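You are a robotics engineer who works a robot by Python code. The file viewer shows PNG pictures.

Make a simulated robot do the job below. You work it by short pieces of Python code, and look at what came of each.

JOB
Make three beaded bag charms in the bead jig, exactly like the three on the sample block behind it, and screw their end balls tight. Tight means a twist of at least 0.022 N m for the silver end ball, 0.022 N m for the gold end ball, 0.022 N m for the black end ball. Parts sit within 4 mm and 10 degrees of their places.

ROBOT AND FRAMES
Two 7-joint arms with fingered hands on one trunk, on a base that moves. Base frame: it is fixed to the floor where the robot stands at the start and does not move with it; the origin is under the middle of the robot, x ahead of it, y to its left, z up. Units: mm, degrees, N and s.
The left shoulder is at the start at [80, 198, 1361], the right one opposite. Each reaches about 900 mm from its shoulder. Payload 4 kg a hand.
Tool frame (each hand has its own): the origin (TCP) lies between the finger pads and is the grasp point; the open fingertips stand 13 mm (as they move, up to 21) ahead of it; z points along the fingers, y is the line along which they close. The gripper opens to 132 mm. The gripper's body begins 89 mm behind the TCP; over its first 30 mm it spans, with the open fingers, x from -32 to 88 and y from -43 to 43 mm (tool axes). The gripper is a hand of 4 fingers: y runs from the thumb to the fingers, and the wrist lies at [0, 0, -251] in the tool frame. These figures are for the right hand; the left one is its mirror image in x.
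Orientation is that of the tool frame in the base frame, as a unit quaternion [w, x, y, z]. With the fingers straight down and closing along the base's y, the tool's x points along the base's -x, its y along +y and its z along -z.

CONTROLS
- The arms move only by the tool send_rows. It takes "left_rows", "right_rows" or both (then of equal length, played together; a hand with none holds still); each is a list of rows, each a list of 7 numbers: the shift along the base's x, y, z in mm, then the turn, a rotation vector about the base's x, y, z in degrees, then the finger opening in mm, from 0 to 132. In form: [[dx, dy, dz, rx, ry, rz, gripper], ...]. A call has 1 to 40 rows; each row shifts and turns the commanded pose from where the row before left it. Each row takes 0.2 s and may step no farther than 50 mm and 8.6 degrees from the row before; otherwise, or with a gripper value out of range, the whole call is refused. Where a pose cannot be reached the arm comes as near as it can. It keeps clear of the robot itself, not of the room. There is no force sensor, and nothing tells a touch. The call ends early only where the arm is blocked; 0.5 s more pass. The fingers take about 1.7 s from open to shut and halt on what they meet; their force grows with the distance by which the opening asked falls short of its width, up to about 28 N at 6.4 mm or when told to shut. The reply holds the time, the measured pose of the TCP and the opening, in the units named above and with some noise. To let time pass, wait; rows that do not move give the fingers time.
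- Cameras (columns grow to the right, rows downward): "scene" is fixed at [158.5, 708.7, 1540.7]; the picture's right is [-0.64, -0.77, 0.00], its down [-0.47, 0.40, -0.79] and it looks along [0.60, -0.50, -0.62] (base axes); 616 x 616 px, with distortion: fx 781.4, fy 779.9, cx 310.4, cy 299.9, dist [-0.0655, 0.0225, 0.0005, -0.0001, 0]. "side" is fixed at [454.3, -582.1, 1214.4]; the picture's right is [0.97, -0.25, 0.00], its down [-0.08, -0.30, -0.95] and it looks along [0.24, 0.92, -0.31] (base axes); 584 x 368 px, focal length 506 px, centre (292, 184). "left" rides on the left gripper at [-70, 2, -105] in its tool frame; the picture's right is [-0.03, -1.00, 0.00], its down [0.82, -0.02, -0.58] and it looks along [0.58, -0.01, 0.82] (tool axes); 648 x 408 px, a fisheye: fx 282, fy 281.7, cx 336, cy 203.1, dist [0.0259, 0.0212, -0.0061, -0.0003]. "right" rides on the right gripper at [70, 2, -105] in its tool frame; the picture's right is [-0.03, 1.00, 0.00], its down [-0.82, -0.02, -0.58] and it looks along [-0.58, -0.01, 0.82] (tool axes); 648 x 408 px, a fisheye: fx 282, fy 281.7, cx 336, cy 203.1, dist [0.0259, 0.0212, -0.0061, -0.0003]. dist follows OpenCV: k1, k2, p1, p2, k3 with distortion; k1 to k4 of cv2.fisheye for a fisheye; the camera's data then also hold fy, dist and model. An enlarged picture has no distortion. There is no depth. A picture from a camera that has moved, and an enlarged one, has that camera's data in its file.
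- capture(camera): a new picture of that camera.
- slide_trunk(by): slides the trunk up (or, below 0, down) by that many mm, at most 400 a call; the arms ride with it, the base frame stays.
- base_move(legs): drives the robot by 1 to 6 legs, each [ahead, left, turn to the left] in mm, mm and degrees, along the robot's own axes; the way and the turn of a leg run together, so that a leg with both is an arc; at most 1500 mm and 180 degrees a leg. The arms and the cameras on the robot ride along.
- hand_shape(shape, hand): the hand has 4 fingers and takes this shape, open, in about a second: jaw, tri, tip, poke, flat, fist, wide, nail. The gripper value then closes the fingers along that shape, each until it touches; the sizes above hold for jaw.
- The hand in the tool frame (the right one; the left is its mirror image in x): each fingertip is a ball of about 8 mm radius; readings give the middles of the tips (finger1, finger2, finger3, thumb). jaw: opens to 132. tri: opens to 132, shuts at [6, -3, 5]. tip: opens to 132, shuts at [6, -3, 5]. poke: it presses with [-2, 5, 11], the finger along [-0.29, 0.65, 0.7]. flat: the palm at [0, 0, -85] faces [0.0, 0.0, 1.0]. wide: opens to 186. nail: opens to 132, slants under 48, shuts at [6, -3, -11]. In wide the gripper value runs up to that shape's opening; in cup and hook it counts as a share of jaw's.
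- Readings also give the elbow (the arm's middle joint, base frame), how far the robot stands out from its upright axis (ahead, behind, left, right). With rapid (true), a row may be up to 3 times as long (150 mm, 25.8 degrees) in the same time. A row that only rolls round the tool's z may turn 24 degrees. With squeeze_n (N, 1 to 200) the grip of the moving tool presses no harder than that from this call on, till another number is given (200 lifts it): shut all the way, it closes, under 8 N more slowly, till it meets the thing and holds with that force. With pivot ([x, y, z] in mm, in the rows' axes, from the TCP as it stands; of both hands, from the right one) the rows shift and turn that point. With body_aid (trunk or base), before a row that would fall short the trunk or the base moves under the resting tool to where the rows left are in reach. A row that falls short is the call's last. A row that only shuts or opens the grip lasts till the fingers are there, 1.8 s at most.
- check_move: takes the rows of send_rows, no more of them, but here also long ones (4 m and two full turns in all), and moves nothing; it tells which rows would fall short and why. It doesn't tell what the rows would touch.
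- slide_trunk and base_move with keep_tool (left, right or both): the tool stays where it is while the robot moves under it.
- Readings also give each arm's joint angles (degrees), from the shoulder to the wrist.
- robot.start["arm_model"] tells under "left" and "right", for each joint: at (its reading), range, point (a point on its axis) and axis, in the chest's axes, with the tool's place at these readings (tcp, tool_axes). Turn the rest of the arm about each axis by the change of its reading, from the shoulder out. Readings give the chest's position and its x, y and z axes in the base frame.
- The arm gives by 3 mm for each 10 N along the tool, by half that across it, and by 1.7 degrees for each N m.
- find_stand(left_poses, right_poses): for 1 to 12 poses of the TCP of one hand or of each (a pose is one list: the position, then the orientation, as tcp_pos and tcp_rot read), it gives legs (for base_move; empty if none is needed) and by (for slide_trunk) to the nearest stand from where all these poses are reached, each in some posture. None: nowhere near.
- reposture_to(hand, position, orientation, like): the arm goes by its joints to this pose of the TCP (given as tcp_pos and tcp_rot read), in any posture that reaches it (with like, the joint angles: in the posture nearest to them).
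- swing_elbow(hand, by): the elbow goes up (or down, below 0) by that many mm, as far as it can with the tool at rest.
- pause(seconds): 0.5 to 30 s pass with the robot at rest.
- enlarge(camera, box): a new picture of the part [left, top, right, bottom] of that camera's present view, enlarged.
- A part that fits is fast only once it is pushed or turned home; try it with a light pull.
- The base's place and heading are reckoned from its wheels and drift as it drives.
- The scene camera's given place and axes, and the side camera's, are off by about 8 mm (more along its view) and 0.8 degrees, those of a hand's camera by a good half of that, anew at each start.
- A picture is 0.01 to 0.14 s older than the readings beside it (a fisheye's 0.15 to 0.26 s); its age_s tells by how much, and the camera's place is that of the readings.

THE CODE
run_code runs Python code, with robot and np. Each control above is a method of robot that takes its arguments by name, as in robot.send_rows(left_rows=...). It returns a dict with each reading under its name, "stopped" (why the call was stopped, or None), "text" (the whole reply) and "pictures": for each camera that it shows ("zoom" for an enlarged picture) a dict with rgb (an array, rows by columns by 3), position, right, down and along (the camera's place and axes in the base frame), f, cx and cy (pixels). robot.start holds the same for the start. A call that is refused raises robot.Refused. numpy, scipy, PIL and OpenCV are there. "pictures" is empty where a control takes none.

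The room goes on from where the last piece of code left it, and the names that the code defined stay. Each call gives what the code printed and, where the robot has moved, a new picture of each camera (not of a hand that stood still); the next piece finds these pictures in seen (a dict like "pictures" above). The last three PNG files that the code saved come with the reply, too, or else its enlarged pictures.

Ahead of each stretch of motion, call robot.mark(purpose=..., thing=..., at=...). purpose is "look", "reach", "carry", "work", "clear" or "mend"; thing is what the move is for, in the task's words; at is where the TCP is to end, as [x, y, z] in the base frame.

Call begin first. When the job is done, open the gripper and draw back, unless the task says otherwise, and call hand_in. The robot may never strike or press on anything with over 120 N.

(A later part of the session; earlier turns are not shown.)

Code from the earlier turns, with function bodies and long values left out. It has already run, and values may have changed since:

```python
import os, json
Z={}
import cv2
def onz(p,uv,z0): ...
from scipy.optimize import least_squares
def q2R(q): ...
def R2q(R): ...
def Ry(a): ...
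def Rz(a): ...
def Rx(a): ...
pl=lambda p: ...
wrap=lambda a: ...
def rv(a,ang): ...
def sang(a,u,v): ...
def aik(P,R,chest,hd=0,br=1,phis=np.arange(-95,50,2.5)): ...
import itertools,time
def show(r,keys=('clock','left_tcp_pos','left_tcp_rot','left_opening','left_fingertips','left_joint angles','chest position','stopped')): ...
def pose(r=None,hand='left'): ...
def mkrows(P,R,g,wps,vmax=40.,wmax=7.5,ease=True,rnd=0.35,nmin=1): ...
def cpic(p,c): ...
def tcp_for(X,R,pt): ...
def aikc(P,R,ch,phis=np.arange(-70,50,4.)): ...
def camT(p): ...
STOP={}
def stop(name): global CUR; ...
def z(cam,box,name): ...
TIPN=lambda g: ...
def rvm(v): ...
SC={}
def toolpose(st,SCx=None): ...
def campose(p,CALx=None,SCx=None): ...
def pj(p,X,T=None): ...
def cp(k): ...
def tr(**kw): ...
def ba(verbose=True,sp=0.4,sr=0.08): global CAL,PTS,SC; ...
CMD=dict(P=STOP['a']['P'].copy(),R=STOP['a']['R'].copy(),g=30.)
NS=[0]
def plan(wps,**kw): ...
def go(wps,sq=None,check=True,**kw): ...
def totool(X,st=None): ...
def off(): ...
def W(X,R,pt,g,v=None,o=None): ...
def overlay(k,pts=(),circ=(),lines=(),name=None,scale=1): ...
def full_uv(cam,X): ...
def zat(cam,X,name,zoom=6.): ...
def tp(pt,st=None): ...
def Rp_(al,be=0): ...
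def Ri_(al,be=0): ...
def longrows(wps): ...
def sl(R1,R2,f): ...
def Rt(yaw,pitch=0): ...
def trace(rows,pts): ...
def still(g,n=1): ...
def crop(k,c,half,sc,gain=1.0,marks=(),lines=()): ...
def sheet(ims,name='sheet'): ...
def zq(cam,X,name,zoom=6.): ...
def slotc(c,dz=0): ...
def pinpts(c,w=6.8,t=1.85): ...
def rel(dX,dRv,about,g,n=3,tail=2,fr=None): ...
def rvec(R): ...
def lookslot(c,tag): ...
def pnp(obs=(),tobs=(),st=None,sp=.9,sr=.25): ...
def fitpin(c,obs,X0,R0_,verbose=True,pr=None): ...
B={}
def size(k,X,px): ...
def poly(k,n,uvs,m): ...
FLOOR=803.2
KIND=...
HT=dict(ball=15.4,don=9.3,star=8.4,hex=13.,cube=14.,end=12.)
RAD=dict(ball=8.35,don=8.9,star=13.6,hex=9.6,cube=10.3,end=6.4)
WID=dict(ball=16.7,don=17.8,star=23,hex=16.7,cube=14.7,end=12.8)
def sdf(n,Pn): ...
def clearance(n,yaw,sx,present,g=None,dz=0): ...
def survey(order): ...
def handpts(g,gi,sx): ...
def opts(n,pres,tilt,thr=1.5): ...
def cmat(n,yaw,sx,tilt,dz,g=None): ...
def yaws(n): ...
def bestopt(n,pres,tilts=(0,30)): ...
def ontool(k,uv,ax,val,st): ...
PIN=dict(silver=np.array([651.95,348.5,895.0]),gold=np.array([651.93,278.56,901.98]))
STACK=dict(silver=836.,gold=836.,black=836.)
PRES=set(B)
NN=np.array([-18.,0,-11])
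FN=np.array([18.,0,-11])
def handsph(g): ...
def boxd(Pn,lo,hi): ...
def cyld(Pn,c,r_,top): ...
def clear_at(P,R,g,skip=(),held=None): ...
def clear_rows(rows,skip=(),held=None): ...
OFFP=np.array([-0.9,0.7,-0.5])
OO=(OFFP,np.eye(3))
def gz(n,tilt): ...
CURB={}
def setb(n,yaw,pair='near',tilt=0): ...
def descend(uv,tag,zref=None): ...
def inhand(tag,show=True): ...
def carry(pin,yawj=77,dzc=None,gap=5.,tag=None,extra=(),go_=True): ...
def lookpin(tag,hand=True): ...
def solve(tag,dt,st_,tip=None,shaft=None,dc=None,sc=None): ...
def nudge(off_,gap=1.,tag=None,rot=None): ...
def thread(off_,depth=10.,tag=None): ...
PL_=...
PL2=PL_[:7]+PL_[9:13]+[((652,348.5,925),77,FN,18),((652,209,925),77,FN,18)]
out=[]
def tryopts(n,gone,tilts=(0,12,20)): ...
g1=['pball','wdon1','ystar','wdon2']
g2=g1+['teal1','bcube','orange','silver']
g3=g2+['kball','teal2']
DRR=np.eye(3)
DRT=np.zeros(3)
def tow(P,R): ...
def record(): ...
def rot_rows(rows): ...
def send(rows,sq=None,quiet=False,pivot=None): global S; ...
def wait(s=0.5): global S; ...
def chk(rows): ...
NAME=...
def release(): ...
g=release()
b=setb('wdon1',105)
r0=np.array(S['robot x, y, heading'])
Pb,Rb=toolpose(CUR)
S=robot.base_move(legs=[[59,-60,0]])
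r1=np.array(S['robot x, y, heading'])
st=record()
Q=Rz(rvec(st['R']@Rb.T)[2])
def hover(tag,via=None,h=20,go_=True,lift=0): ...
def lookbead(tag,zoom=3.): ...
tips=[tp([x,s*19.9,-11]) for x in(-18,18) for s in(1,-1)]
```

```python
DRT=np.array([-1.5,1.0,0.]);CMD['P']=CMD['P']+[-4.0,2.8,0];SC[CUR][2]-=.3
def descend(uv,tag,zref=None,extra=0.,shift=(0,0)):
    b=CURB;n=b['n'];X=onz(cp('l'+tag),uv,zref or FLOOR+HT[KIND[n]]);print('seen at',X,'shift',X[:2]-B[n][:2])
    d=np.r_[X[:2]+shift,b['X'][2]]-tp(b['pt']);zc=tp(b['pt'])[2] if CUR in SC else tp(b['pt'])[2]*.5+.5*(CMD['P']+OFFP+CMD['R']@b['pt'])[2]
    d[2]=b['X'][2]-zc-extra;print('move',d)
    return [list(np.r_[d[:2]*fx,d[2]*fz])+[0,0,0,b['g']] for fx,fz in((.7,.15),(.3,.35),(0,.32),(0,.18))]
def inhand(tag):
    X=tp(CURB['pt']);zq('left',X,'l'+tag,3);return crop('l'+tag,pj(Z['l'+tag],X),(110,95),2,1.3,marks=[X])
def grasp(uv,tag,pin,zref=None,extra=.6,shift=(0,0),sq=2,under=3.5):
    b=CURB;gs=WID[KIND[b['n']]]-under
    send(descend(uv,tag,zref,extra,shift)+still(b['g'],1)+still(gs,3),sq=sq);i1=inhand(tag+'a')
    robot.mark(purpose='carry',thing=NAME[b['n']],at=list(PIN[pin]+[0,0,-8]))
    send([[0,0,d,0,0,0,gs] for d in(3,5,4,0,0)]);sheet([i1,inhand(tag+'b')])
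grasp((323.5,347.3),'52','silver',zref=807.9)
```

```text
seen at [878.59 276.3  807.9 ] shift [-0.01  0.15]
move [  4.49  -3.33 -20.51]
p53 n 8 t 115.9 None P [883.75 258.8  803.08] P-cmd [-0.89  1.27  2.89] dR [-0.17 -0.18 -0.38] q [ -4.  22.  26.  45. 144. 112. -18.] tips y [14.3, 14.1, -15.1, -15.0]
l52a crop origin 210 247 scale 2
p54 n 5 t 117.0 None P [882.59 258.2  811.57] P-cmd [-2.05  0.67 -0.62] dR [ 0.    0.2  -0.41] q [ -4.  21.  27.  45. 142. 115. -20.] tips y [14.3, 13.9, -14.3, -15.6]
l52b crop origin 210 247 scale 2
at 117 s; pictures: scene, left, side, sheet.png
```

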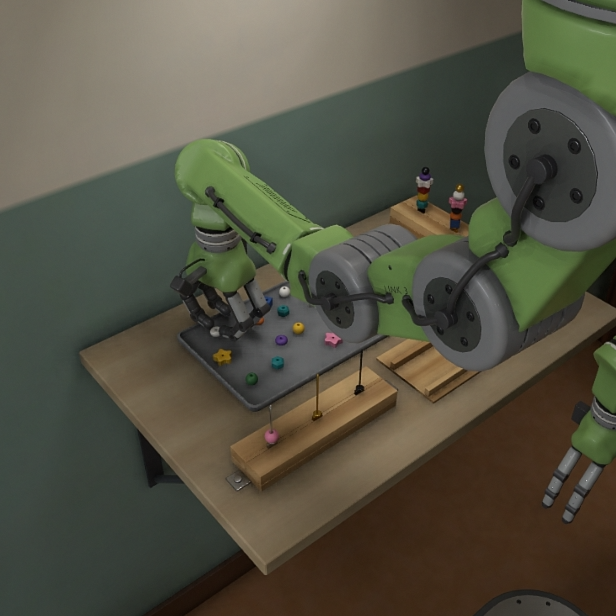

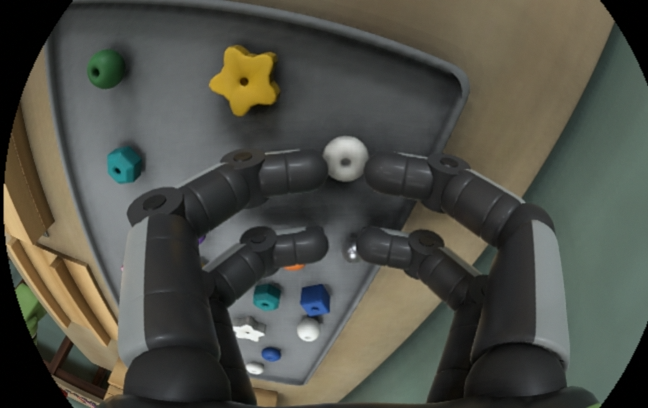

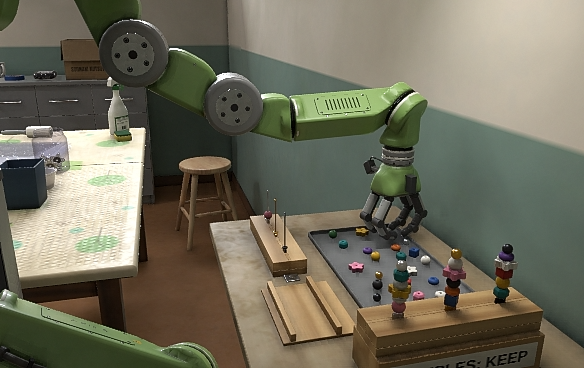

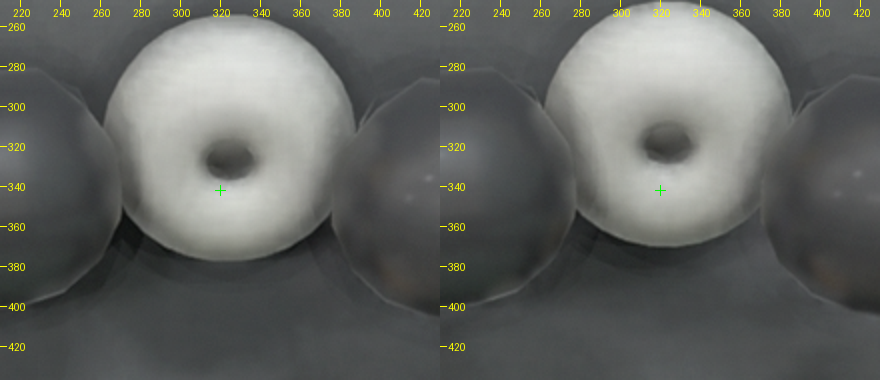

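```python
X=tp(NN);zq('side',X,'d54');zq('scene',X,'s54');zq('left',X,'l54',6);print(Z['l52b']['f'])
sheet([crop('d54',pj(Z['d54'],X),(70,60),3,1.4,marks=[X]),crop('s54',pj(Z['s54'],X),(90,90),2,1.4,marks=[X]),crop('l54',pj(Z['l54'],X)-[0,30],(200,180),1,1.6,marks=[X])])
```

```text
743.4
d54 crop origin 223 122 scale 3
s54 crop origin 220 217 scale 2
l54 crop origin 124 122 scale 1
at 117 s; pictures: sheet.png
```

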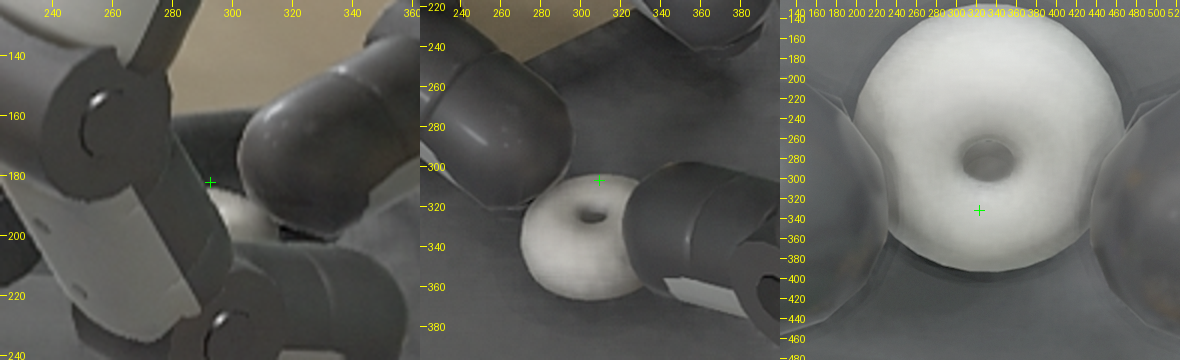

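```python
def mkpin(st,name,f=560,w=1100,h=800,cx=550,cy=330):
    p=STOP[st]['full'];K=np.array([[p['f'],0,p['cx']],[0,p['fy'],p['cy']],[0,0,1.]]);Kn=np.array([[f,0,cx],[0,f,cy],[0,0,1.]])
    m1,m2=cv2.fisheye.initUndistortRectifyMap(K,np.array(p['dist'],float),np.eye(3),Kn,(w,h),cv2.CV_32FC1)
    Z[name]=dict(rgb=cv2.remap(p['rgb'],m1,m2,cv2.INTER_CUBIC),f=f,cx=cx,cy=cy,cam='left',stop=st)
ims=[]
for st in('p53','p54'):
    mkpin(st,'f'+st);k='f'+st
    ims.append(crop(k,(520,340),(260,300),1,1.2,marks=[B[n] for n in('ystar','silver','bcube','teal1','wball','wdon1','orange')]))
sheet(ims)
for k,w_ in(('l52',107),('l52a',126),('l52b',124),('l54',266)):
    o,R=campose(Z[k]);print(k,Z[k]['f'],'depth if 18.0 wide',18*Z[k]['f']/w_,'depth of floor place',(B['wdon1']-o)@R[:,2],'pinch depth',(tp(NN,Z[k]['stop'])-o)@R[:,2])
print('now',totool(tr(s54=(306,335),l54=(331,258))[0])-NN,tr(s54=(306,335),l54=(331,258)))
```

```text
fp53 crop origin 260 40 scale 1
fp54 crop origin 260 40 scale 1
l52 728.1 depth if 18.0 wide 122.48411214953272 depth of floor place 123.2677961113833 pinch depth 101.6958921189346
l52a 743.4 depth if 18.0 wide 106.19999999999999 depth of floor place 106.65748749106129 pinch depth 101.6958921189344
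l52b 743.4 depth if 18.0 wide 107.91290322580645 depth of floor place 113.4933883066307 pinch depth 101.69589211893448
l54 1624.2 depth if 18.0 wide 109.90827067669174 depth of floor place 113.4933883066307 pinch depth 101.69589211893448
now [-1.33 -0.63  8.03] (array([878.34, 277.06, 814.55]), [0.1, 0.1])
at 117 s; pictures: sheet.png
```

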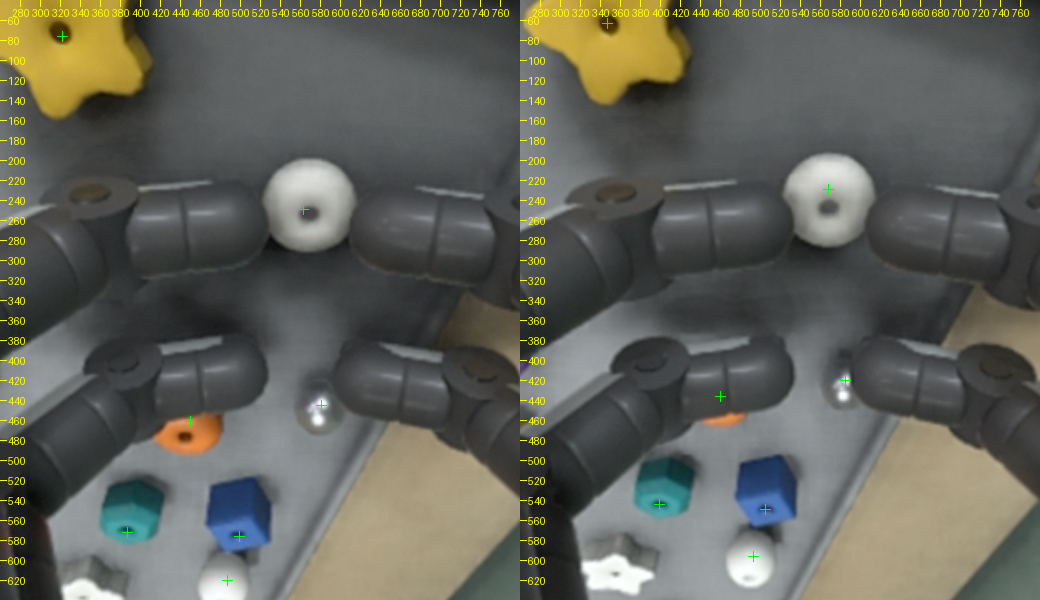

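```python
for st in('p52','p53','p54','p43','p15'):print(st,STOP[st]['tips'][:,1:].ravel())
send(still(11.,4));print(S['left_fingertips'])
X=tp(NN);zq('scene',X,'s55');zq('left',X,'l55',6)
sheet([crop('s55',pj(Z['s55'],X),(90,90),2,1.4,marks=[X]),crop('l55',pj(Z['l55'],X)-[0,30],(200,180),1,1.6,marks=[X])])
```

```text
p52 [ 20.   -9.8  19.7 -10.7 -20.5 -10.3 -20.3 -11.1]
p53 [ 14.3 -11.1  14.1 -11.4 -15.1 -13.1 -15.  -11.9]
p54 [ 14.3 -11.1  13.9 -11.9 -14.3 -11.5 -15.6 -10.4]
p43 [ 15.1 -11.2  11.5 -11.8 -12.  -11.6 -15.  -10.7]
p15 [  8.1 -10.4   7.6 -11.6  -8.3 -10.9  -9.1 -10.4]
p55 n 4 t 118.3 None P [882.69 258.24 811.57] P-cmd [-1.96  0.71 -0.62] dR [-0.01  0.21 -0.4 ] q [ -4.  21.  27.  45. 142. 115. -20.] tips y [13.9, 12.0, -13.3, -13.7]
[[-17.4, 13.9, -10.5], [18.1, 12.0, -12.9], [18.0, -13.3, -11.9], [-18.4, -13.7, -11.5]]
s55 crop origin 219 217 scale 2
l55 crop origin 124 122 scale 1
at 118 s; pictures: scene, side, sheet.png
```

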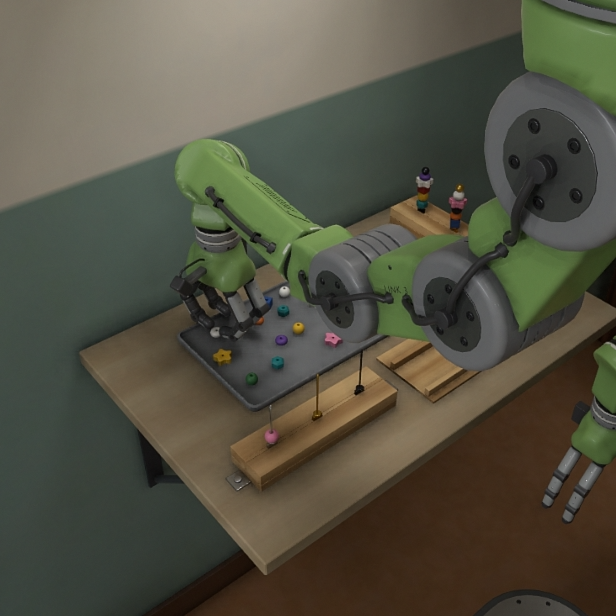

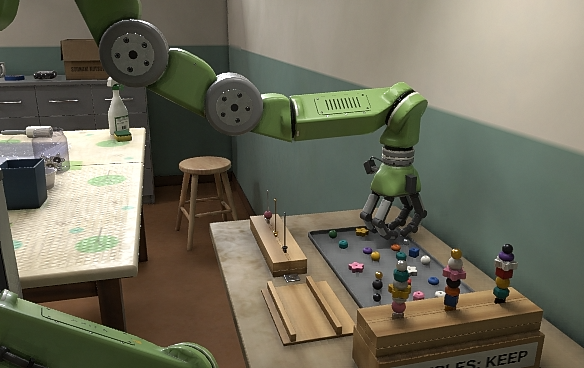

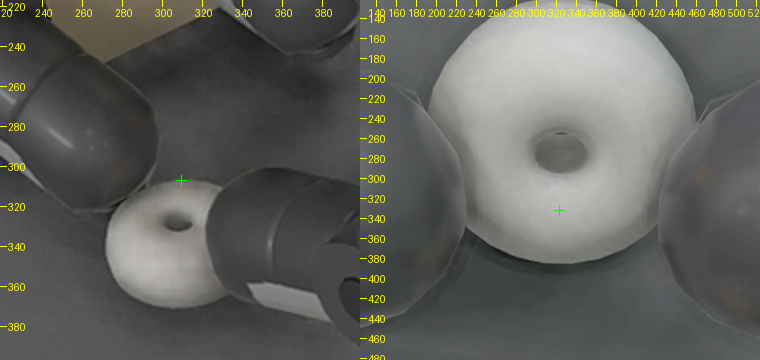

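```python
def carry(pin,yawj=77,dzc=None,gap=5.,tag=None,extra=(),go_=True,dx=0.,vmax=32):
    b=CURB;k=KIND[b['n']];h=HT[k];g=CMD['g']
    dzc=b['X'][2]+.7-(FLOOR+h/2) if dzc is None else dzc
    b['c']=b['pt']+b['R'].T@np.array([0,0,-dzc])+[dx,0,0];b['pin']=pin;PRES.discard(b['n'])
    Rj=Rt(yawj,b['tilt']);b['Rj']=Rj;tgt=PIN[pin]+[0,0,h/2+gap];X0=CMD['P']+OFFP+CMD['R']@b['c'];y0=b['yaw']
    Ry_=lambda f:Rt(y0+(yawj-y0)*f,b['tilt'])
    mid=X0*.45+tgt*.55;mid[0]=max(mid[0],722);mid[2]=max(tgt[2]+14,915)
    wps=[W(X0+[0,0,32],Ry_(0.03),b['c'],g,o=OO)]+list(extra)+[W(mid,Ry_(.68),b['c'],g,o=OO),W(tgt+[6,0,18],Ry_(.98),b['c'],g,o=OJ),W(tgt,Rj,b['c'],g,14,o=OJ)]
    rows=plan(wps,vmax=vmax,wmax=7.8)+still(g,2);c=clear_rows(rows,held=np.r_[b['c'],RAD[k] if k in('ball','end') else h/2+1.5],skip=(pin+'pin',));print('rows',len(rows),'clear',c)
    if not go_: return rows
    assert chk(rows) and (c[0]>3 or c[2]<2)
    send(rows);lookpin(tag,hand=False)
OJ=(np.array([-1.,1.,-.3]),np.eye(3))
carry('silver',dzc=9.1,dx=-1.3,tag='56',vmax=28)
```

```text
rows 16 clear (10.8, 'silver', 0)
p56 n 16 t 122.9 None P [646.62 330.42 902.69] P-cmd [-1.93  1.41 -0.44] dR [0.11 0.02 0.14] q [  8. -38.  62.  94. 110. 160. -91.] tips y [14.3, 12.2, -13.2, -13.4]
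d56 crop origin 251 137 scale 5
s56 crop origin 246 232 scale 3
pred top: side [289.   164.13] scene [309.52 288.75]  tip: side [292.62 205.47] scene [310.22 337.11]
at 123 s; pictures: scene, left, side, sheet.png
```

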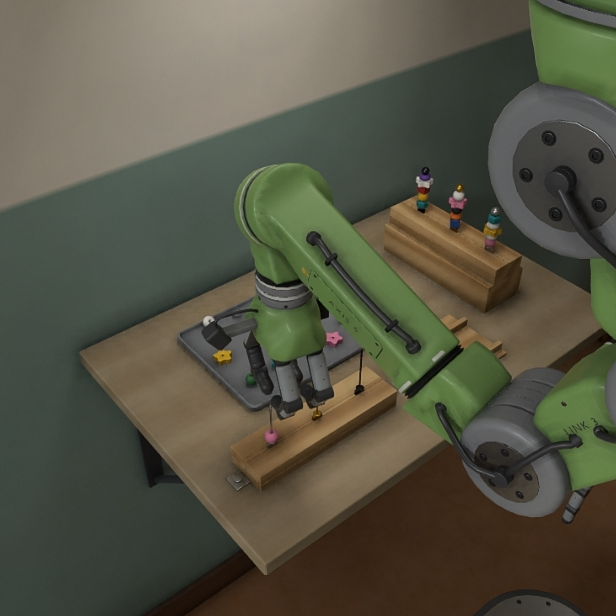

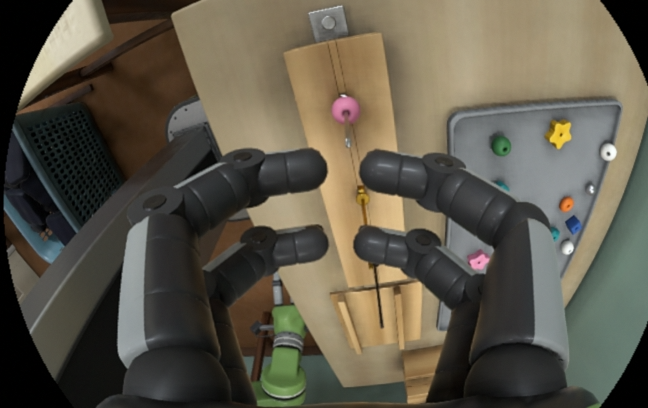

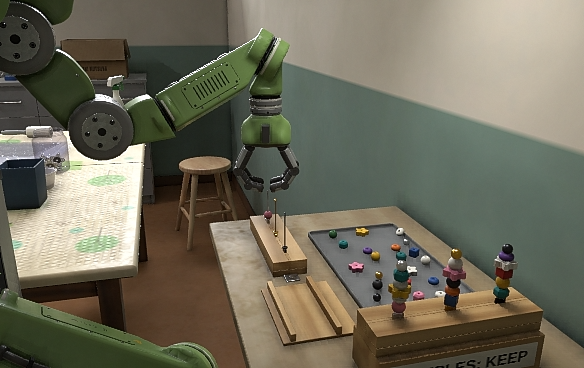

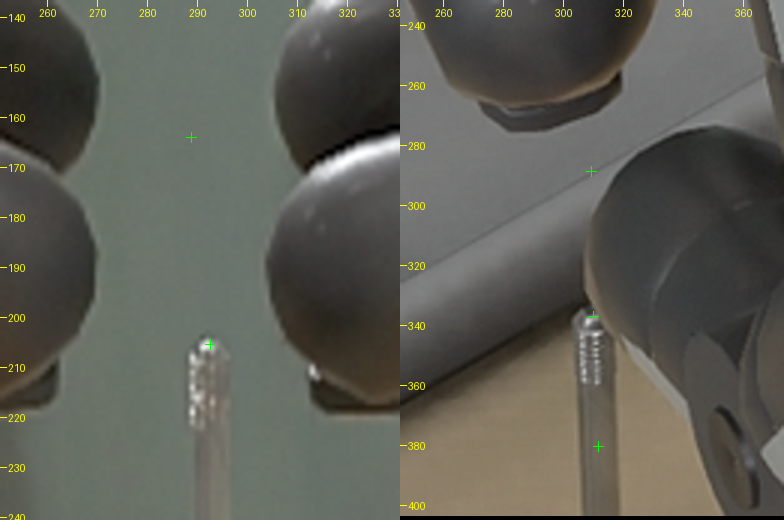

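```python
PRES.add('wdon1')
X=np.array([905,278,809.]);zq('side',X,'d56b');zq('scene',X,'s56b');z('left',[555,100,648,200],'l56b');os.remove('l56b.png')
sheet([crop('d56b',pj(Z['d56b'],X),(70,60),3,1.2),crop('s56b',pj(Z['s56b'],X),(90,90),2,1.2),crop('l56b',(380,330),(180,180),1,1.2)])
```

```text
d56b crop origin 222 126 scale 3
s56b crop origin 219 216 scale 2
l56b crop origin 200 150 scale 1
at 123 s; pictures: sheet.png
```

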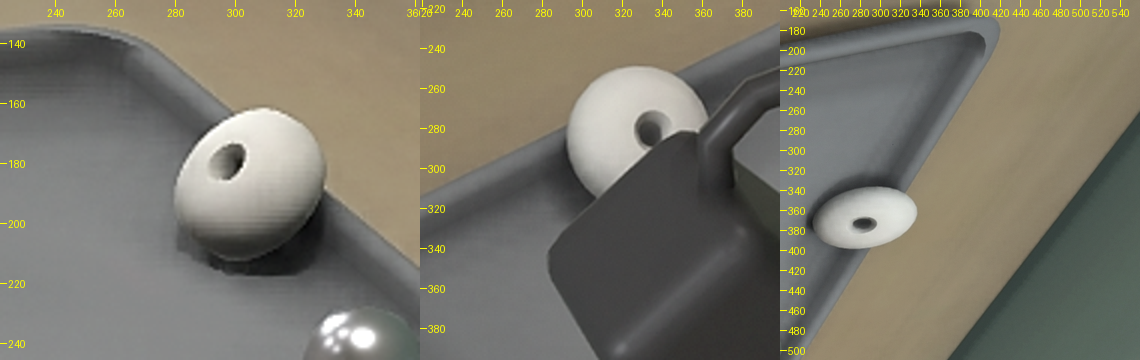

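```python
C,e=tr(d56b=(305,187),s56b=(329,285),l56b=(284,367.5));Tp,e2=tr(d56b=(297.5,179.5),s56b=(334,281));print(C,e,Tp,e2)
ax=Tp-C;print(np.linalg.norm(ax),ax/np.linalg.norm(ax))
C2,_=tr(d56b=(305,187),s56b=(329,285));ax=Tp-C2;print(C2,np.linalg.norm(ax),ax/np.linalg.norm(ax))
ax/=np.linalg.norm(ax);tl=np.degrees(np.arccos(ax[2]));yw=np.degrees(np.arctan2(ax[1],ax[0]))%360;print('tilt',tl,'yaw',yw)
B['wdon1']=C2.copy()
for y in(170,180,190,200):
    R=Rt(y);print(y,clear_at(tcp_for([C2[0],C2[1],811.4],R,FN),R,25,skip=('wdon1',)))
```

```text
[906.59 271.37 811.31] [0.3, 0.4, 0.6] [903.48 271.22 814.28] [0.1, 0.1]
4.300490059738869 [-0.72 -0.03  0.69]
[906.34 271.12 811.21] 4.1931650716995925 [-0.68  0.03  0.73]
tilt 42.87898691523972 yaw 177.8468648479627
170 (np.float64(-4.003052704278044), 'silver')
180 (np.float64(-1.8325856391298103), 'silver')
190 (np.float64(3.04327072943307), 'silver')
200 (np.float64(0.9220821345830057), 'silver')
at 123 s; pictures: none, as the robot has not moved
```

```python
def handsph(g):
    o=[]
    for x in(-18,18):
        for s in(1,-1):
            T=np.array([x,s*(g/2+7.8),-11]);Dd=np.array([x,s*(g/2+27.8),-20.3]);Pp=np.array([x,s*(g/2*.7+48),-44]);M_=np.array([x,s*35,-90])
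            for f in np.linspace(0,1,5): o.append(np.r_[T+(Dd-T)*f,8.])
            for a in np.radians([-90,-45,0,45,90]):
                for xx in(-6,6): o.append(np.r_[Dd+[xx,s*5.7*np.sin(a),5.7*np.cos(a)],2.7])
            for f in(.33,.66,1): o.append(np.r_[Dd+(Pp-Dd)*f,9.+2.5*(f==1)])
            for f in(.25,.5,.75): o.append(np.r_[Pp+(M_-Pp)*f,11])
    for x in(-18,18):
        for y in(-28,0,28):
            for zz in(-103,-125): o.append([x,y,zz,18])
    for y in(-8,8):
        for zz in(-113,-123,-133): o.append([45,y,zz,9])
    o+=[[-74,2,-112,20],[-55,0,-135,12],[0,0,-160,36],[0,0,-195,40],[0,0,-250,60]]
    return np.array(o,float)
up=np.array([.73,0,.68]);AXD=ax.copy()
for y in(186,190,194,198):
    R=Rt(y);print(y,clear_at(tcp_for(C2+up*1.,R,FN),R,23.5,skip=('wdon1',)))
b=setb('wdon1',193,'far');b['g']=23.5;b['X']=C2+up*1.
robot.mark(purpose='mend',thing='white donut bead (fallen back in the tray)',at=list(tcp_for(b['X'],b['R'],FN)))
rows=hover('57',go_=False,lift=14,h=18);assert chk(rows);send(rows,sq=200)
zq('left',C2,'l57',3);zq('side',C2,'d57');zq('scene',C2,'s57')
sheet([crop('l57',pj(Z['l57'],C2)+[0,10],(125,105),3,1.2,marks=[C2,tp(FN)]),crop('d57',pj(Z['d57'],C2)-[0,25],(100,105),2,1.2,marks=[C2,tp(FN)])]);print(pj(Z['l57'],C2))
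```

```text
186 (np.float64(1.3789450408026935), 'silver')
190 (np.float64(3.42069589210137), 'silver')
194 (np.float64(3.315585287538293), 'silver')
198 (np.float64(0.9129062999944138), 'silver')
rows 20 clear (14.1, 'wdon1', 17)
p57 n 20 t 127.4 None P [888.78 264.99 818.17] P-cmd [-1.65 -1.38 -1.22] dR [-0.05  0.22 -0.11] q [ -3.  28.  13.  56. 139. 120.  65.] tips y [20.2, 20.6, -19.3, -20.4]
l57 crop origin 194 220 scale 3
d57 crop origin 190 54 scale 2
[318.59 315.01]
at 127 s; pictures: scene, left, side, sheet.png
```

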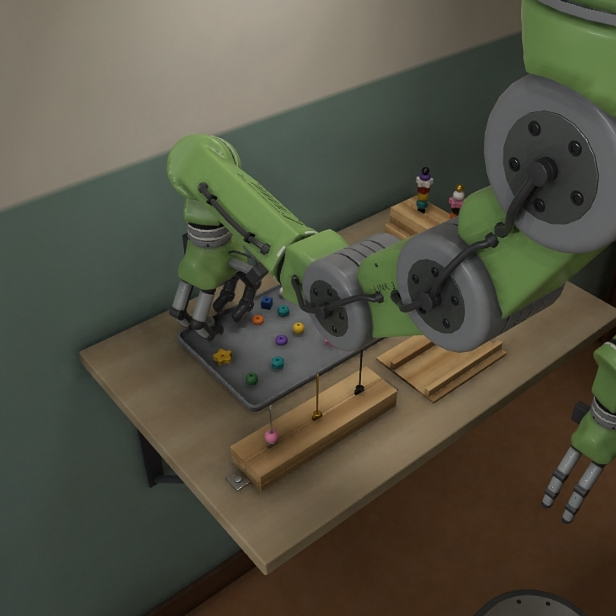

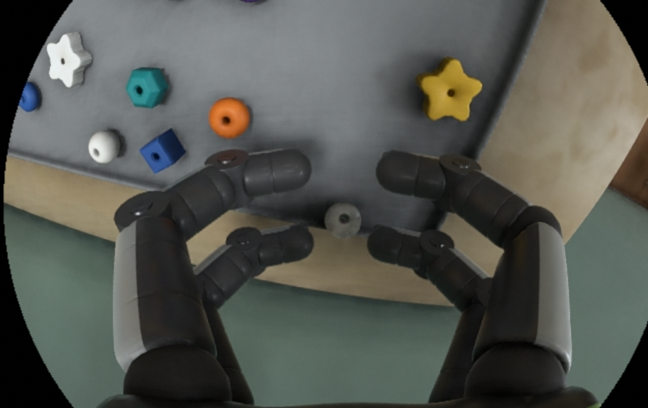

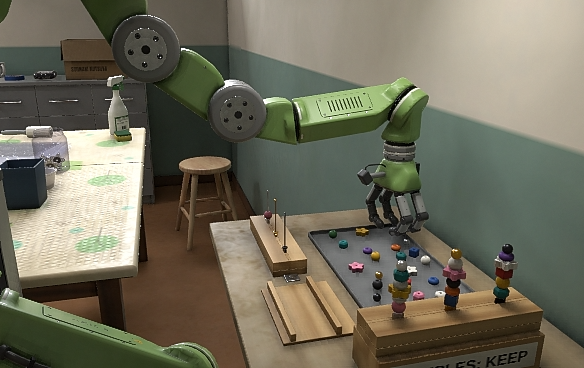

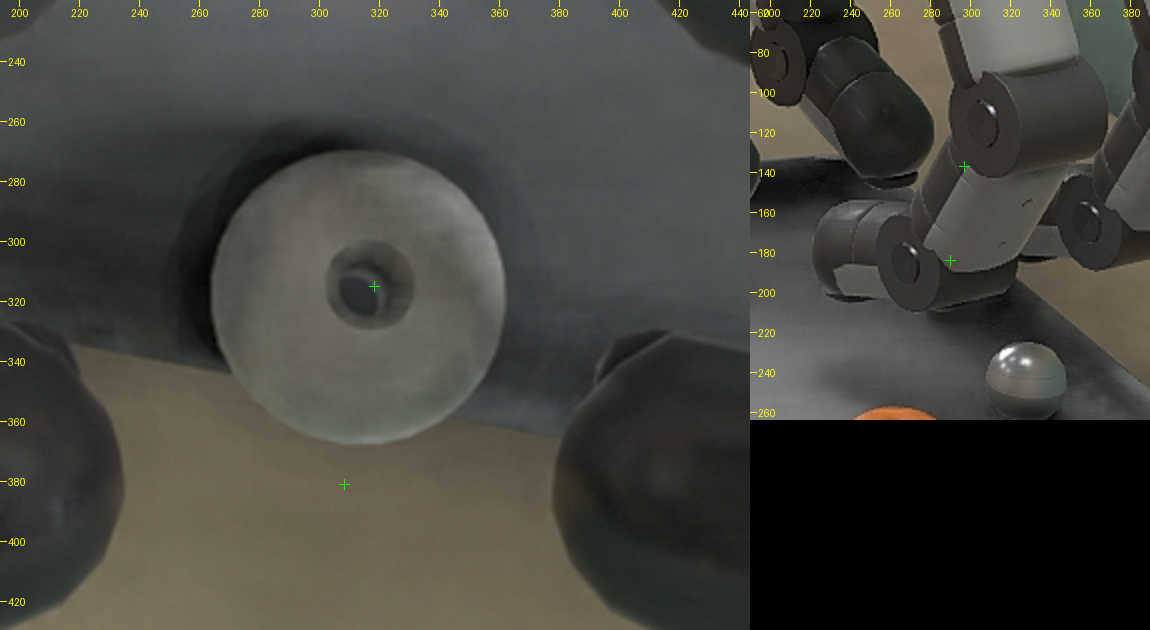

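```python
HUE=dict(green=62,teal1=91,teal2=91,ystar=22,yball=22,orange=10,purple=135,bcube=111,bdon=110,pstar=168,phex=168,pball=168,red=179)
def fproj(p,X,T):
    c=(np.atleast_2d(X)-T[0])@T[1];K=np.array([[p['f'],0,p['cx']],[0,p['fy'],p['cy']],[0,0,1.]])
    return cv2.fisheye.projectPoints(c.reshape(-1,1,3),np.zeros(3),np.zeros(3),K,np.array(p['dist'],float))[0].reshape(-1,2)
def autopnp(skip=(),obs=(),sp=1.2,sr=.25):
    st=CUR;p=STOP[st]['full'];SC.pop(st,None);q=dict(cam='left',stop=st);T=campose(q);hsv=cv2.cvtColor(p['rgb'],cv2.COLOR_RGB2HSV).astype(float)
    H=handsph(CMD['g']);P,R=toolpose(st);Hw=P+H[:,:3]@R.T;use=[];yy,xx=np.mgrid[:408,:648]
    for n in PRES:
        if n not in HUE or n in skip:continue
        X=np.r_[B[n][:2],FLOOR+HT[KIND[n]]/2];d=X-T[0];D_=np.linalg.norm(d);d/=D_
        if d@T[1][:,2]<.45 or D_>230:continue
        t=(Hw-T[0])@d;sep=np.linalg.norm(Hw-T[0]-t[:,None]*d,axis=1)-H[:,3]-RAD[KIND[n]]*1.1*t/D_
        if (sep[(t>25)]<0.5).any():continue
        uv=fproj(p,X,T)[0];rp=282*(RAD[KIND[n]]+4)/D_*1.15
        if min(uv[0]-rp-15,633-uv[0]-rp,uv[1]-rp*.8,407-uv[1]-rp)<0:continue
        dh=np.abs((hsv[...,0]-HUE[n]+90)%180-90);m=((xx-uv[0])**2+(yy-uv[1])**2<rp*rp)&(dh<14)
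        s_=hsv[...,1];ref=np.percentile(s_[m&((xx-uv[0])**2+(yy-uv[1])**2<rp*rp*.25)],50) if m.sum()>20 else 0
        if ref<60:continue
        ch=hsv[...,1]*hsv[...,2];m=m&(s_>ref*.55)&(ch>np.percentile(ch[m&(s_>ref*.55)],50)*.3)
        cs,_=cv2.findContours(m.astype(np.uint8),cv2.RETR_EXTERNAL,cv2.CHAIN_APPROX_NONE)
        if not cs:continue
        M_=cv2.moments(max(cs,key=cv2.contourArea));
        if M_['m00']<40:continue
        use.append((n,X,np.array([M_['m10'],M_['m01']])/M_['m00']))
    def res(x):
        T=campose(q,None,{st:x});r=[]
        for n,X,uv in use:r+=list((fproj(p,X,T)[0]-uv)/.5)
        for k,X,uv in obs:r+=list((pj(Z[k],X,T)-uv)/1.2)
        return np.r_[r,x/([sp,sp,.6]+[sr]*3)]
    s=least_squares(res,np.zeros(6)+1e-3,loss='soft_l1');SC[st]=s.x;P,R=toolpose(st)
    print('pnp',[u[0] for u in use],'corr',s.x,'res',s.fun[:-6].round(1),'P-cmd',P-CMD['P'])
autopnp()
print('donut by hand+side',tr(l57=(313,318),d56b=(305,187),s56b=(329,285)),'pred',pj(Z['l57'],C2))
```

```text
pnp ['teal1', 'orange', 'ystar', 'bcube'] corr [-0.47  0.66 -1.06  0.14 -0.02  0.15] res [ 0.1 -0.6 -0.5  2.  -0.1 -0.5  1.3 -0.2] P-cmd [-2.12 -0.71 -2.28]
donut by hand+side (array([906.25, 270.99, 811.15]), [0.2, 0.1, 0.2]) pred [314.14 319.85]
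at 127 s; pictures: none, as the robot has not moved
```

```python
d=np.array([906.3,271.05,811.2])+up*1.-tp(FN);print(d)
send([list(np.r_[d[:2]*fx,d[2]*fz])+[0,0,0,23.5] for fx,fz in((.7,.15),(.3,.35),(0,.32),(0,.18))]+still(23.5,2))
autopnp();print(tp(FN));i1=inhand('58')
send(still(0,1),sq=2);print(S['left_fingertips']);wait(.5);print(S['left_fingertips']);autopnp();print(tp(FN));sheet([i1,inhand('59')])
```

```text
[  1.15   1.35 -16.17]
p58 n 6 t 129.1 None P [890.64 266.33 806.47] P-cmd [-0.94 -1.39  3.26] dR [-0.28 -0.19 -0.09] q [ -3.  29.  11.  55. 142. 116.  67.] tips y [20.2, 18.8, -19.3, -20.4]
pnp ['teal1', 'orange', 'ystar', 'bcube'] corr [-0.39  0.37 -1.39  0.2  -0.03  0.07] res [ 0.1 -0.6 -0.6  2.3 -0.1 -0.3  1.1 -0.3] P-cmd [-1.33 -1.02  1.87]
[907.75 270.76 816.14]
l58 crop origin 211 204 scale 2
p59 n 1 t 134.9 None P [890.92 266.27 806.16] P-cmd [-0.66 -1.45  2.94] dR [-0.18 -0.23 -0.02] q [ -3.  29.  11.  55. 141. 116.  67.] tips y [5.8, 15.2, -12.8, -8.9]
[[-18.3, 5.8, -10.7], [17.7, 15.2, -11.1], [17.7, -12.8, -11.2], [-18.5, -8.9, -11.5]]
p60 t 135.4 tips y [5.8, 15.2, -12.8, -8.9]
[[-18.3, 5.8, -10.7], [17.7, 15.2, -11.1], [17.7, -12.8, -11.2], [-18.5, -8.9, -11.5]]
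pnp ['teal1', 'orange', 'ystar', 'bcube'] corr [-0.05  0.2  -1.22  0.18 -0.02  0.01] res [ 0.  -0.9 -0.5  2.4 -0.2 -0.2  1.2 -0.3] P-cmd [-0.71 -1.25  1.73]
[908.36 270.51 816.02]
l59 crop origin 211 204 scale 2
at 135 s; pictures: scene, left, side, sheet.png
```

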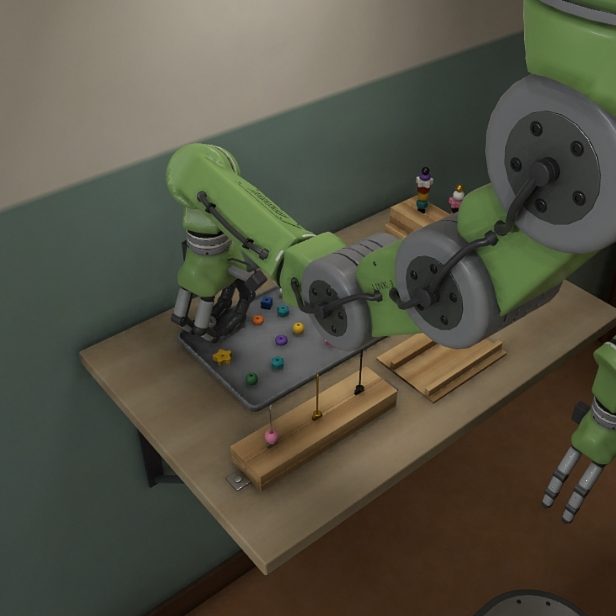

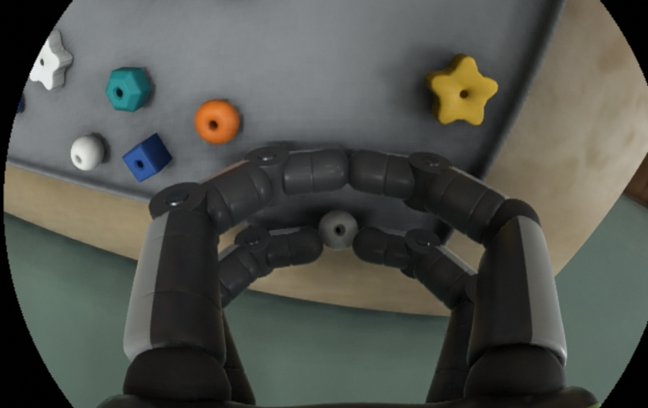

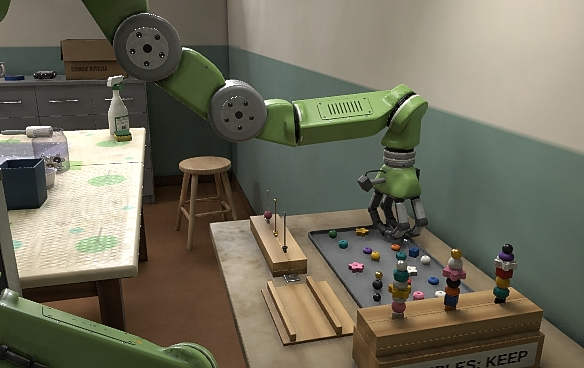

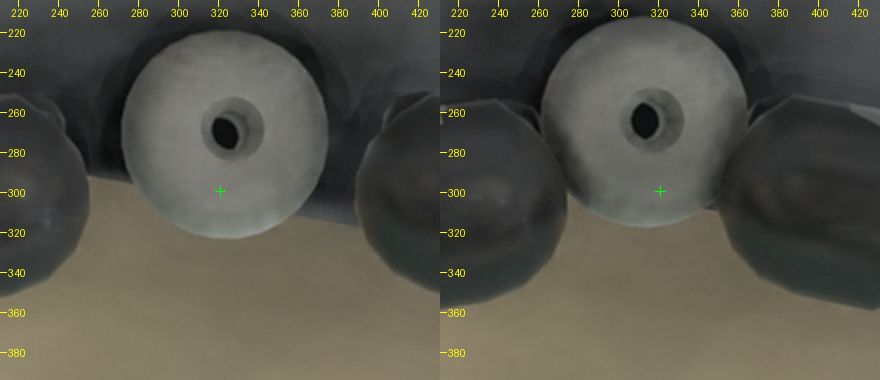

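```python
for st in('p57','p58','p59'):print(st,STOP[st]['tips'][:,2])
for zz in(802,805,808,811):print(zz,'outer edge',onz(cp('l57'),(220,334),zz)[0].round(1),onz(cp('l57'),(380,366),zz)[0].round(1),'| side top edge',onz(cp('d56b'),(345,200),zz)[0].round(1),'| scene top edge',onz(cp('s56b'),(250,298),zz)[0].round(1))
X=np.array([918,245,808.]);zq('side',X,'d60');zq('left',[918,180,806],'l60',4);zq('scene',[918,290,806],'s60')
prof=lambda y:[[921.5+3*np.cos(a),y,803.5+3*np.sin(a)] for a in np.linspace(-1,4.2,14)]
sheet([crop('d60',pj(Z['d60'],X),(110,100),2,1.5,lines=[prof(200),prof(245)]),crop('l60',pj(Z['l60'],[918,180,806]),(200,200),1,1.5,lines=[prof(170),prof(150)]),crop('s56b',(260,300),(70,66),3,1.3,lines=[prof(292),prof(283)])])
```

```text
p57 [-10.5 -10.  -10.1 -10.8]
p58 [-10.5 -12.3 -10.1 -10.8]
p59 [-10.7 -11.1 -11.2 -11.5]
802 outer edge 921.5 921.7 | side top edge 924.8 | scene top edge 924.0
805 outer edge 919.0 919.2 | side top edge 921.4 | scene top edge 920.8
808 outer edge 916.5 916.7 | side top edge 918.0 | scene top edge 917.7
811 outer edge 914.0 914.2 | side top edge 914.6 | scene top edge 914.5
d60 crop origin 182 84 scale 2
l60 crop origin 193 123 scale 1
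s56b crop origin 190 234 scale 3
at 135 s; pictures: sheet.png
```

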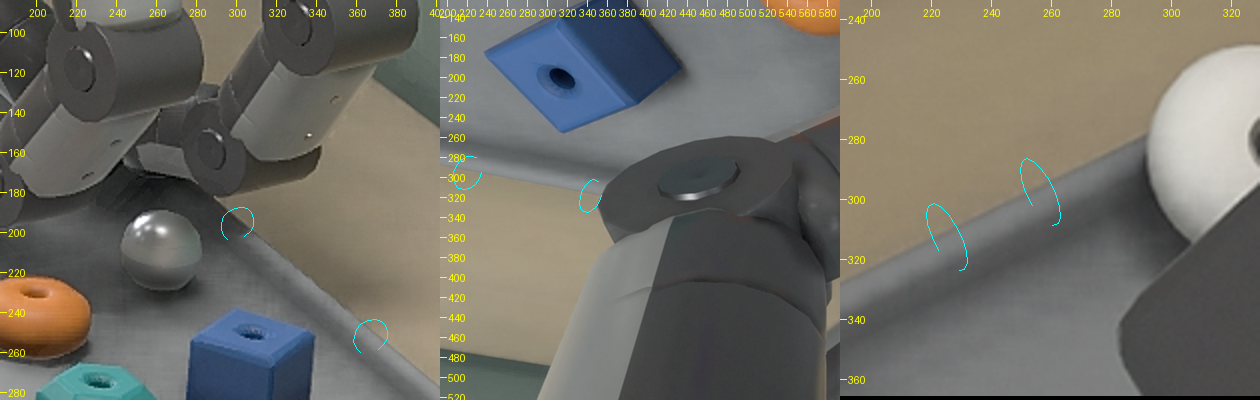

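```python
def edges(k,u,v0,v1):
    a=Z[k]['rgb'][v0:v1,u-2:u+3].astype(float).mean(1);g=np.abs(np.diff(a,axis=0)).sum(1);return [(v0+i+.5,int(g[i])) for i in range(1,len(g)-1) if g[i]>=g[i-1] and g[i]>g[i+1] and g[i]>9]
for k,u,v0,v1 in[('la_jigR',300,225,280),('lb_slot',450,80,135),('u1',90,255,360),('t3',450,470,560),('l42',250,350,410)]:
    print(k,[(v,g,onz(cp(k),(u,v),803)[0].round(1),onz(cp(k),(u,v),811)[0].round(1)) for v,g in edges(k,u,v0,v1)])
print('left rim')
for k,u,v0,v1 in[('t1',120,455,530),('u1',150,35,75)]:
    print(k,[(v,g,onz(cp(k),(u,v),803)[1].round(1),onz(cp(k),(u,v),811)[1].round(1)) for v,g in edges(k,u,v0,v1)])
print('l52w',[(v,g,onz(cp('l52w'),(250,v),803)[1].round(1),onz(cp('l52w'),(250,v),811)[1].round(1)) for v,g in edges('l52w',250,255,300)])
print('far rim');print('l52w',[(v,g,onz(cp('l52w'),(420,v),803)[0].round(1),onz(cp('l52w'),(420,v),811)[0].round(1)) for v,g in edges('l52w',420,375,436)])
```

```text
la_jigR [(237.5, 9, np.float64(732.2), np.float64(732.6)), (244.5, 18, np.float64(730.7), np.float64(731.1)), (247.5, 41, np.float64(730.1), np.float64(730.5)), (263.5, 25, np.float64(726.6), np.float64(727.1)), (265.5, 39, np.float64(726.1), np.float64(726.7)), (268.5, 9, np.float64(725.5), np.float64(726.1)), (277.5, 11, np.float64(723.5), np.float64(724.1))]
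lb_slot [(95.5, 27, np.float64(736.4), np.float64(728.4)), (102.5, 25, np.float64(733.3), np.float64(725.4)), (108.5, 13, np.float64(730.7), np.float64(723.0)), (111.5, 12, np.float64(729.5), np.float64(721.7)), (114.5, 10, np.float64(728.2), np.float64(720.5)), (120.5, 25, np.float64(725.6), np.float64(718.1)), (122.5, 45, np.float64(724.8), np.float64(717.3)), (125.5, 27, np.float64(723.6), np.float64(716.1)), (128.5, 40, np.float64(722.3), np.float64(715.0)), (132.5, 15, np.float64(720.7), np.float64(713.4))]
u1 [(282.5, 11, np.float64(734.6), np.float64(729.2)), (284.5, 17, np.float64(734.2), np.float64(728.8)), (291.5, 10, np.float64(732.8), np.float64(727.4)), (293.5, 13, np.float64(732.4), np.float64(727.0)), (299.5, 14, np.float64(731.1), np.float64(725.8)), (303.5, 10, np.float64(730.3), np.float64(725.0)), (310.5, 9, np.float64(728.9), np.float64(723.6)), (313.5, 16, np.float64(728.3), np.float64(723.0)), (319.5, 11, np.float64(727.1), np.float64(721.9)), (323.5, 10, np.float64(726.3), np.float64(721.1)), (325.5, 14, np.float64(725.9), np.float64(720.7)), (328.5, 15, np.float64(725.3), np.float64(720.1)), (333.5, 36, np.float64(724.4), np.float64(719.2)), (338.5, 11, np.float64(723.4), np.float64(718.2)), (347.5, 9, np.float64(721.7), np.float64(716.5))]
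t3 [(494.5, 21, np.float64(735.3), np.float64(728.9)), (504.5, 15, np.float64(732.6), np.float64(726.3)), (506.5, 17, np.float64(732.1), np.float64(725.8)), (508.5, 12, np.float64(731.6), np.float64(725.2)), (513.5, 12, np.float64(730.2), np.float64(723.9)), (518.5, 10, np.float64(728.9), np.float64(722.6)), (527.5, 11, np.float64(726.6), np.float64(720.3)), (530.5, 14, np.float64(725.8), np.float64(719.5)), (538.5, 44, np.float64(723.7), np.float64(717.5)), (543.5, 11, np.float64(722.4), np.float64(716.2)), (548.5, 12, np.float64(721.1), np.float64(714.9))]
l42 [(364.5, 11, np.float64(725.4), np.float64(729.7)), (367.5, 11, np.float64(725.0), np.float64(729.3)), (380.5, 10, np.float64(723.4), np.float64(727.7)), (388.5, 15, np.float64(722.3), np.float64(726.8)), (401.5, 9, np.float64(720.6), np.float64(725.2))]
left rim
t1 [(478.5, 18, np.float64(316.8), np.float64(321.0)), (495.5, 11, np.float64(319.9), np.float64(324.1)), (505.5, 9, np.float64(321.7), np.float64(325.9)), (508.5, 9, np.float64(322.3), np.float64(326.4)), (511.5, 9, np.float64(322.8), np.float64(327.0)), (516.5, 12, np.float64(323.7), np.float64(327.8))]
u1 [(46.5, 41, np.float64(337.5), np.float64(319.6)), (48.5, 21, np.float64(335.9), np.float64(318.0)), (50.5, 39, np.float64(334.2), np.float64(316.3)), (54.5, 10, np.float64(330.8), np.float64(313.0)), (59.5, 13, np.float64(326.7), np.float64(309.0)), (62.5, 13, np.float64(324.2), np.float64(306.5)), (66.5, 11, np.float64(320.9), np.float64(303.3)), (68.5, 16, np.float64(319.3), np.float64(301.7)), (70.5, 16, np.float64(317.7), np.float64(300.1))]
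l52w [(269.5, 49, np.float64(323.7), np.float64(323.9)), (279.5, 22, np.float64(321.2), np.float64(321.6)), (281.5, 22, np.float64(320.7), np.float64(321.1)), (286.5, 21, np.float64(319.4), np.float64(319.9)), (292.5, 9, np.float64(317.9), np.float64(318.5))]
far rim
l52w [(418.5, 9, np.float64(918.9), np.float64(914.8))]
at 135 s; pictures: none, as the robot has not moved
```

```python
RIMS=[([726.2,4,790],[730.6,324,809.9]),([911.5,4,790],[915.9,324,809.9]),([726,319.8,790],[916,324,809.9]),([726,4,790],[916,8.2,809.9])]
_ca=clear_at
def clear_at(P,R,g,skip=(),held=None):
    c=_ca(P,R,g,skip,held);H=handsph(g);Pn=P+H[:,:3]@R.T
    return min(c,(min((boxd(Pn,lo,hi)-H[:,3]).min() for lo,hi in RIMS),'rim'))
Rw=Rx(-4)@Rt(182)
for X in([904,271.5,812.5],[903.3,271.5,812.5]):
    for g in(22,16):print(X,g,clear_at(tcp_for(X,Rw,FN),Rw,g,skip=('wdon1',)),_ca(tcp_for(X,Rw,FN),Rw,g,skip=('wdon1',)))
robot.mark(purpose='mend',thing='white donut bead (leaning on the tray rim)',at=list(tcp_for([903.5,271.5,812.5],Rw,FN)))
o1=(np.array([-2.,-0.8,-2.2]),np.eye(3))
send([[0,0,2,0,0,0,10],[0,0,2,0,0,0,22],[0,0,0,0,0,0,22]],sq=200,quiet=True)
send(plan([(CMD['P']+[0,0,4],CMD['R'],22,6),W([903.3,271.5,821],Rw,FN,22,6,o=o1)],wmax=5)+still(22,2))
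autopnp();print(tp(FN))
zq('left',C2,'l62',3);zq('scene',C2,'s62')
sheet([crop('l62',pj(Z['l62'],C2)+[0,10],(125,105),3,1.2,marks=[C2,tp(FN)]),crop('s62',pj(Z['s62'],C2),(100,105),2,1.2,marks=[C2,tp(FN)])]);print(pj(Z['l62'],C2))
```

```text
[904, 271.5, 812.5] 22 (np.float64(-0.11762765169181044), 'rim') (np.float64(2.4112643272975527), 'silver')
[904, 271.5, 812.5] 16 (np.float64(-0.127018654858432), 'rim') (np.float64(3.4896283773734433), 'silver')
[903.3, 271.5, 812.5] 22 (np.float64(0.49724891268723326), 'rim') (np.float64(2.3601609811494706), 'silver')
[903.3, 271.5, 812.5] 16 (np.float64(0.4971676689287712), 'rim') (np.float64(3.440912090221098), 'silver')
p62 n 7 t 138.4 None P [884.62 271.71 811.43] P-cmd [-2.69  0.8  -0.84] dR [ 0.11 -0.08 -0.16] q [ -1.  26.  13.  57. 144. 119.  52.] tips y [19.1, 18.4, -19.6, -19.3]
pnp ['teal1', 'bdon', 'yball', 'ystar'] corr [-0.71  0.12 -0.82 -0.09 -0.17  0.24] res [-0.1 -1.1 -0.4  0.6  0.8  0.8 -0.1 -0.3] P-cmd [-3.4   0.92 -1.67]
[901.85 273.24 821.61]
l62 crop origin 199 211 scale 3
s62 crop origin 208 204 scale 2
[324.37 306.23]
at 138 s; pictures: scene, left, side, sheet.png
```

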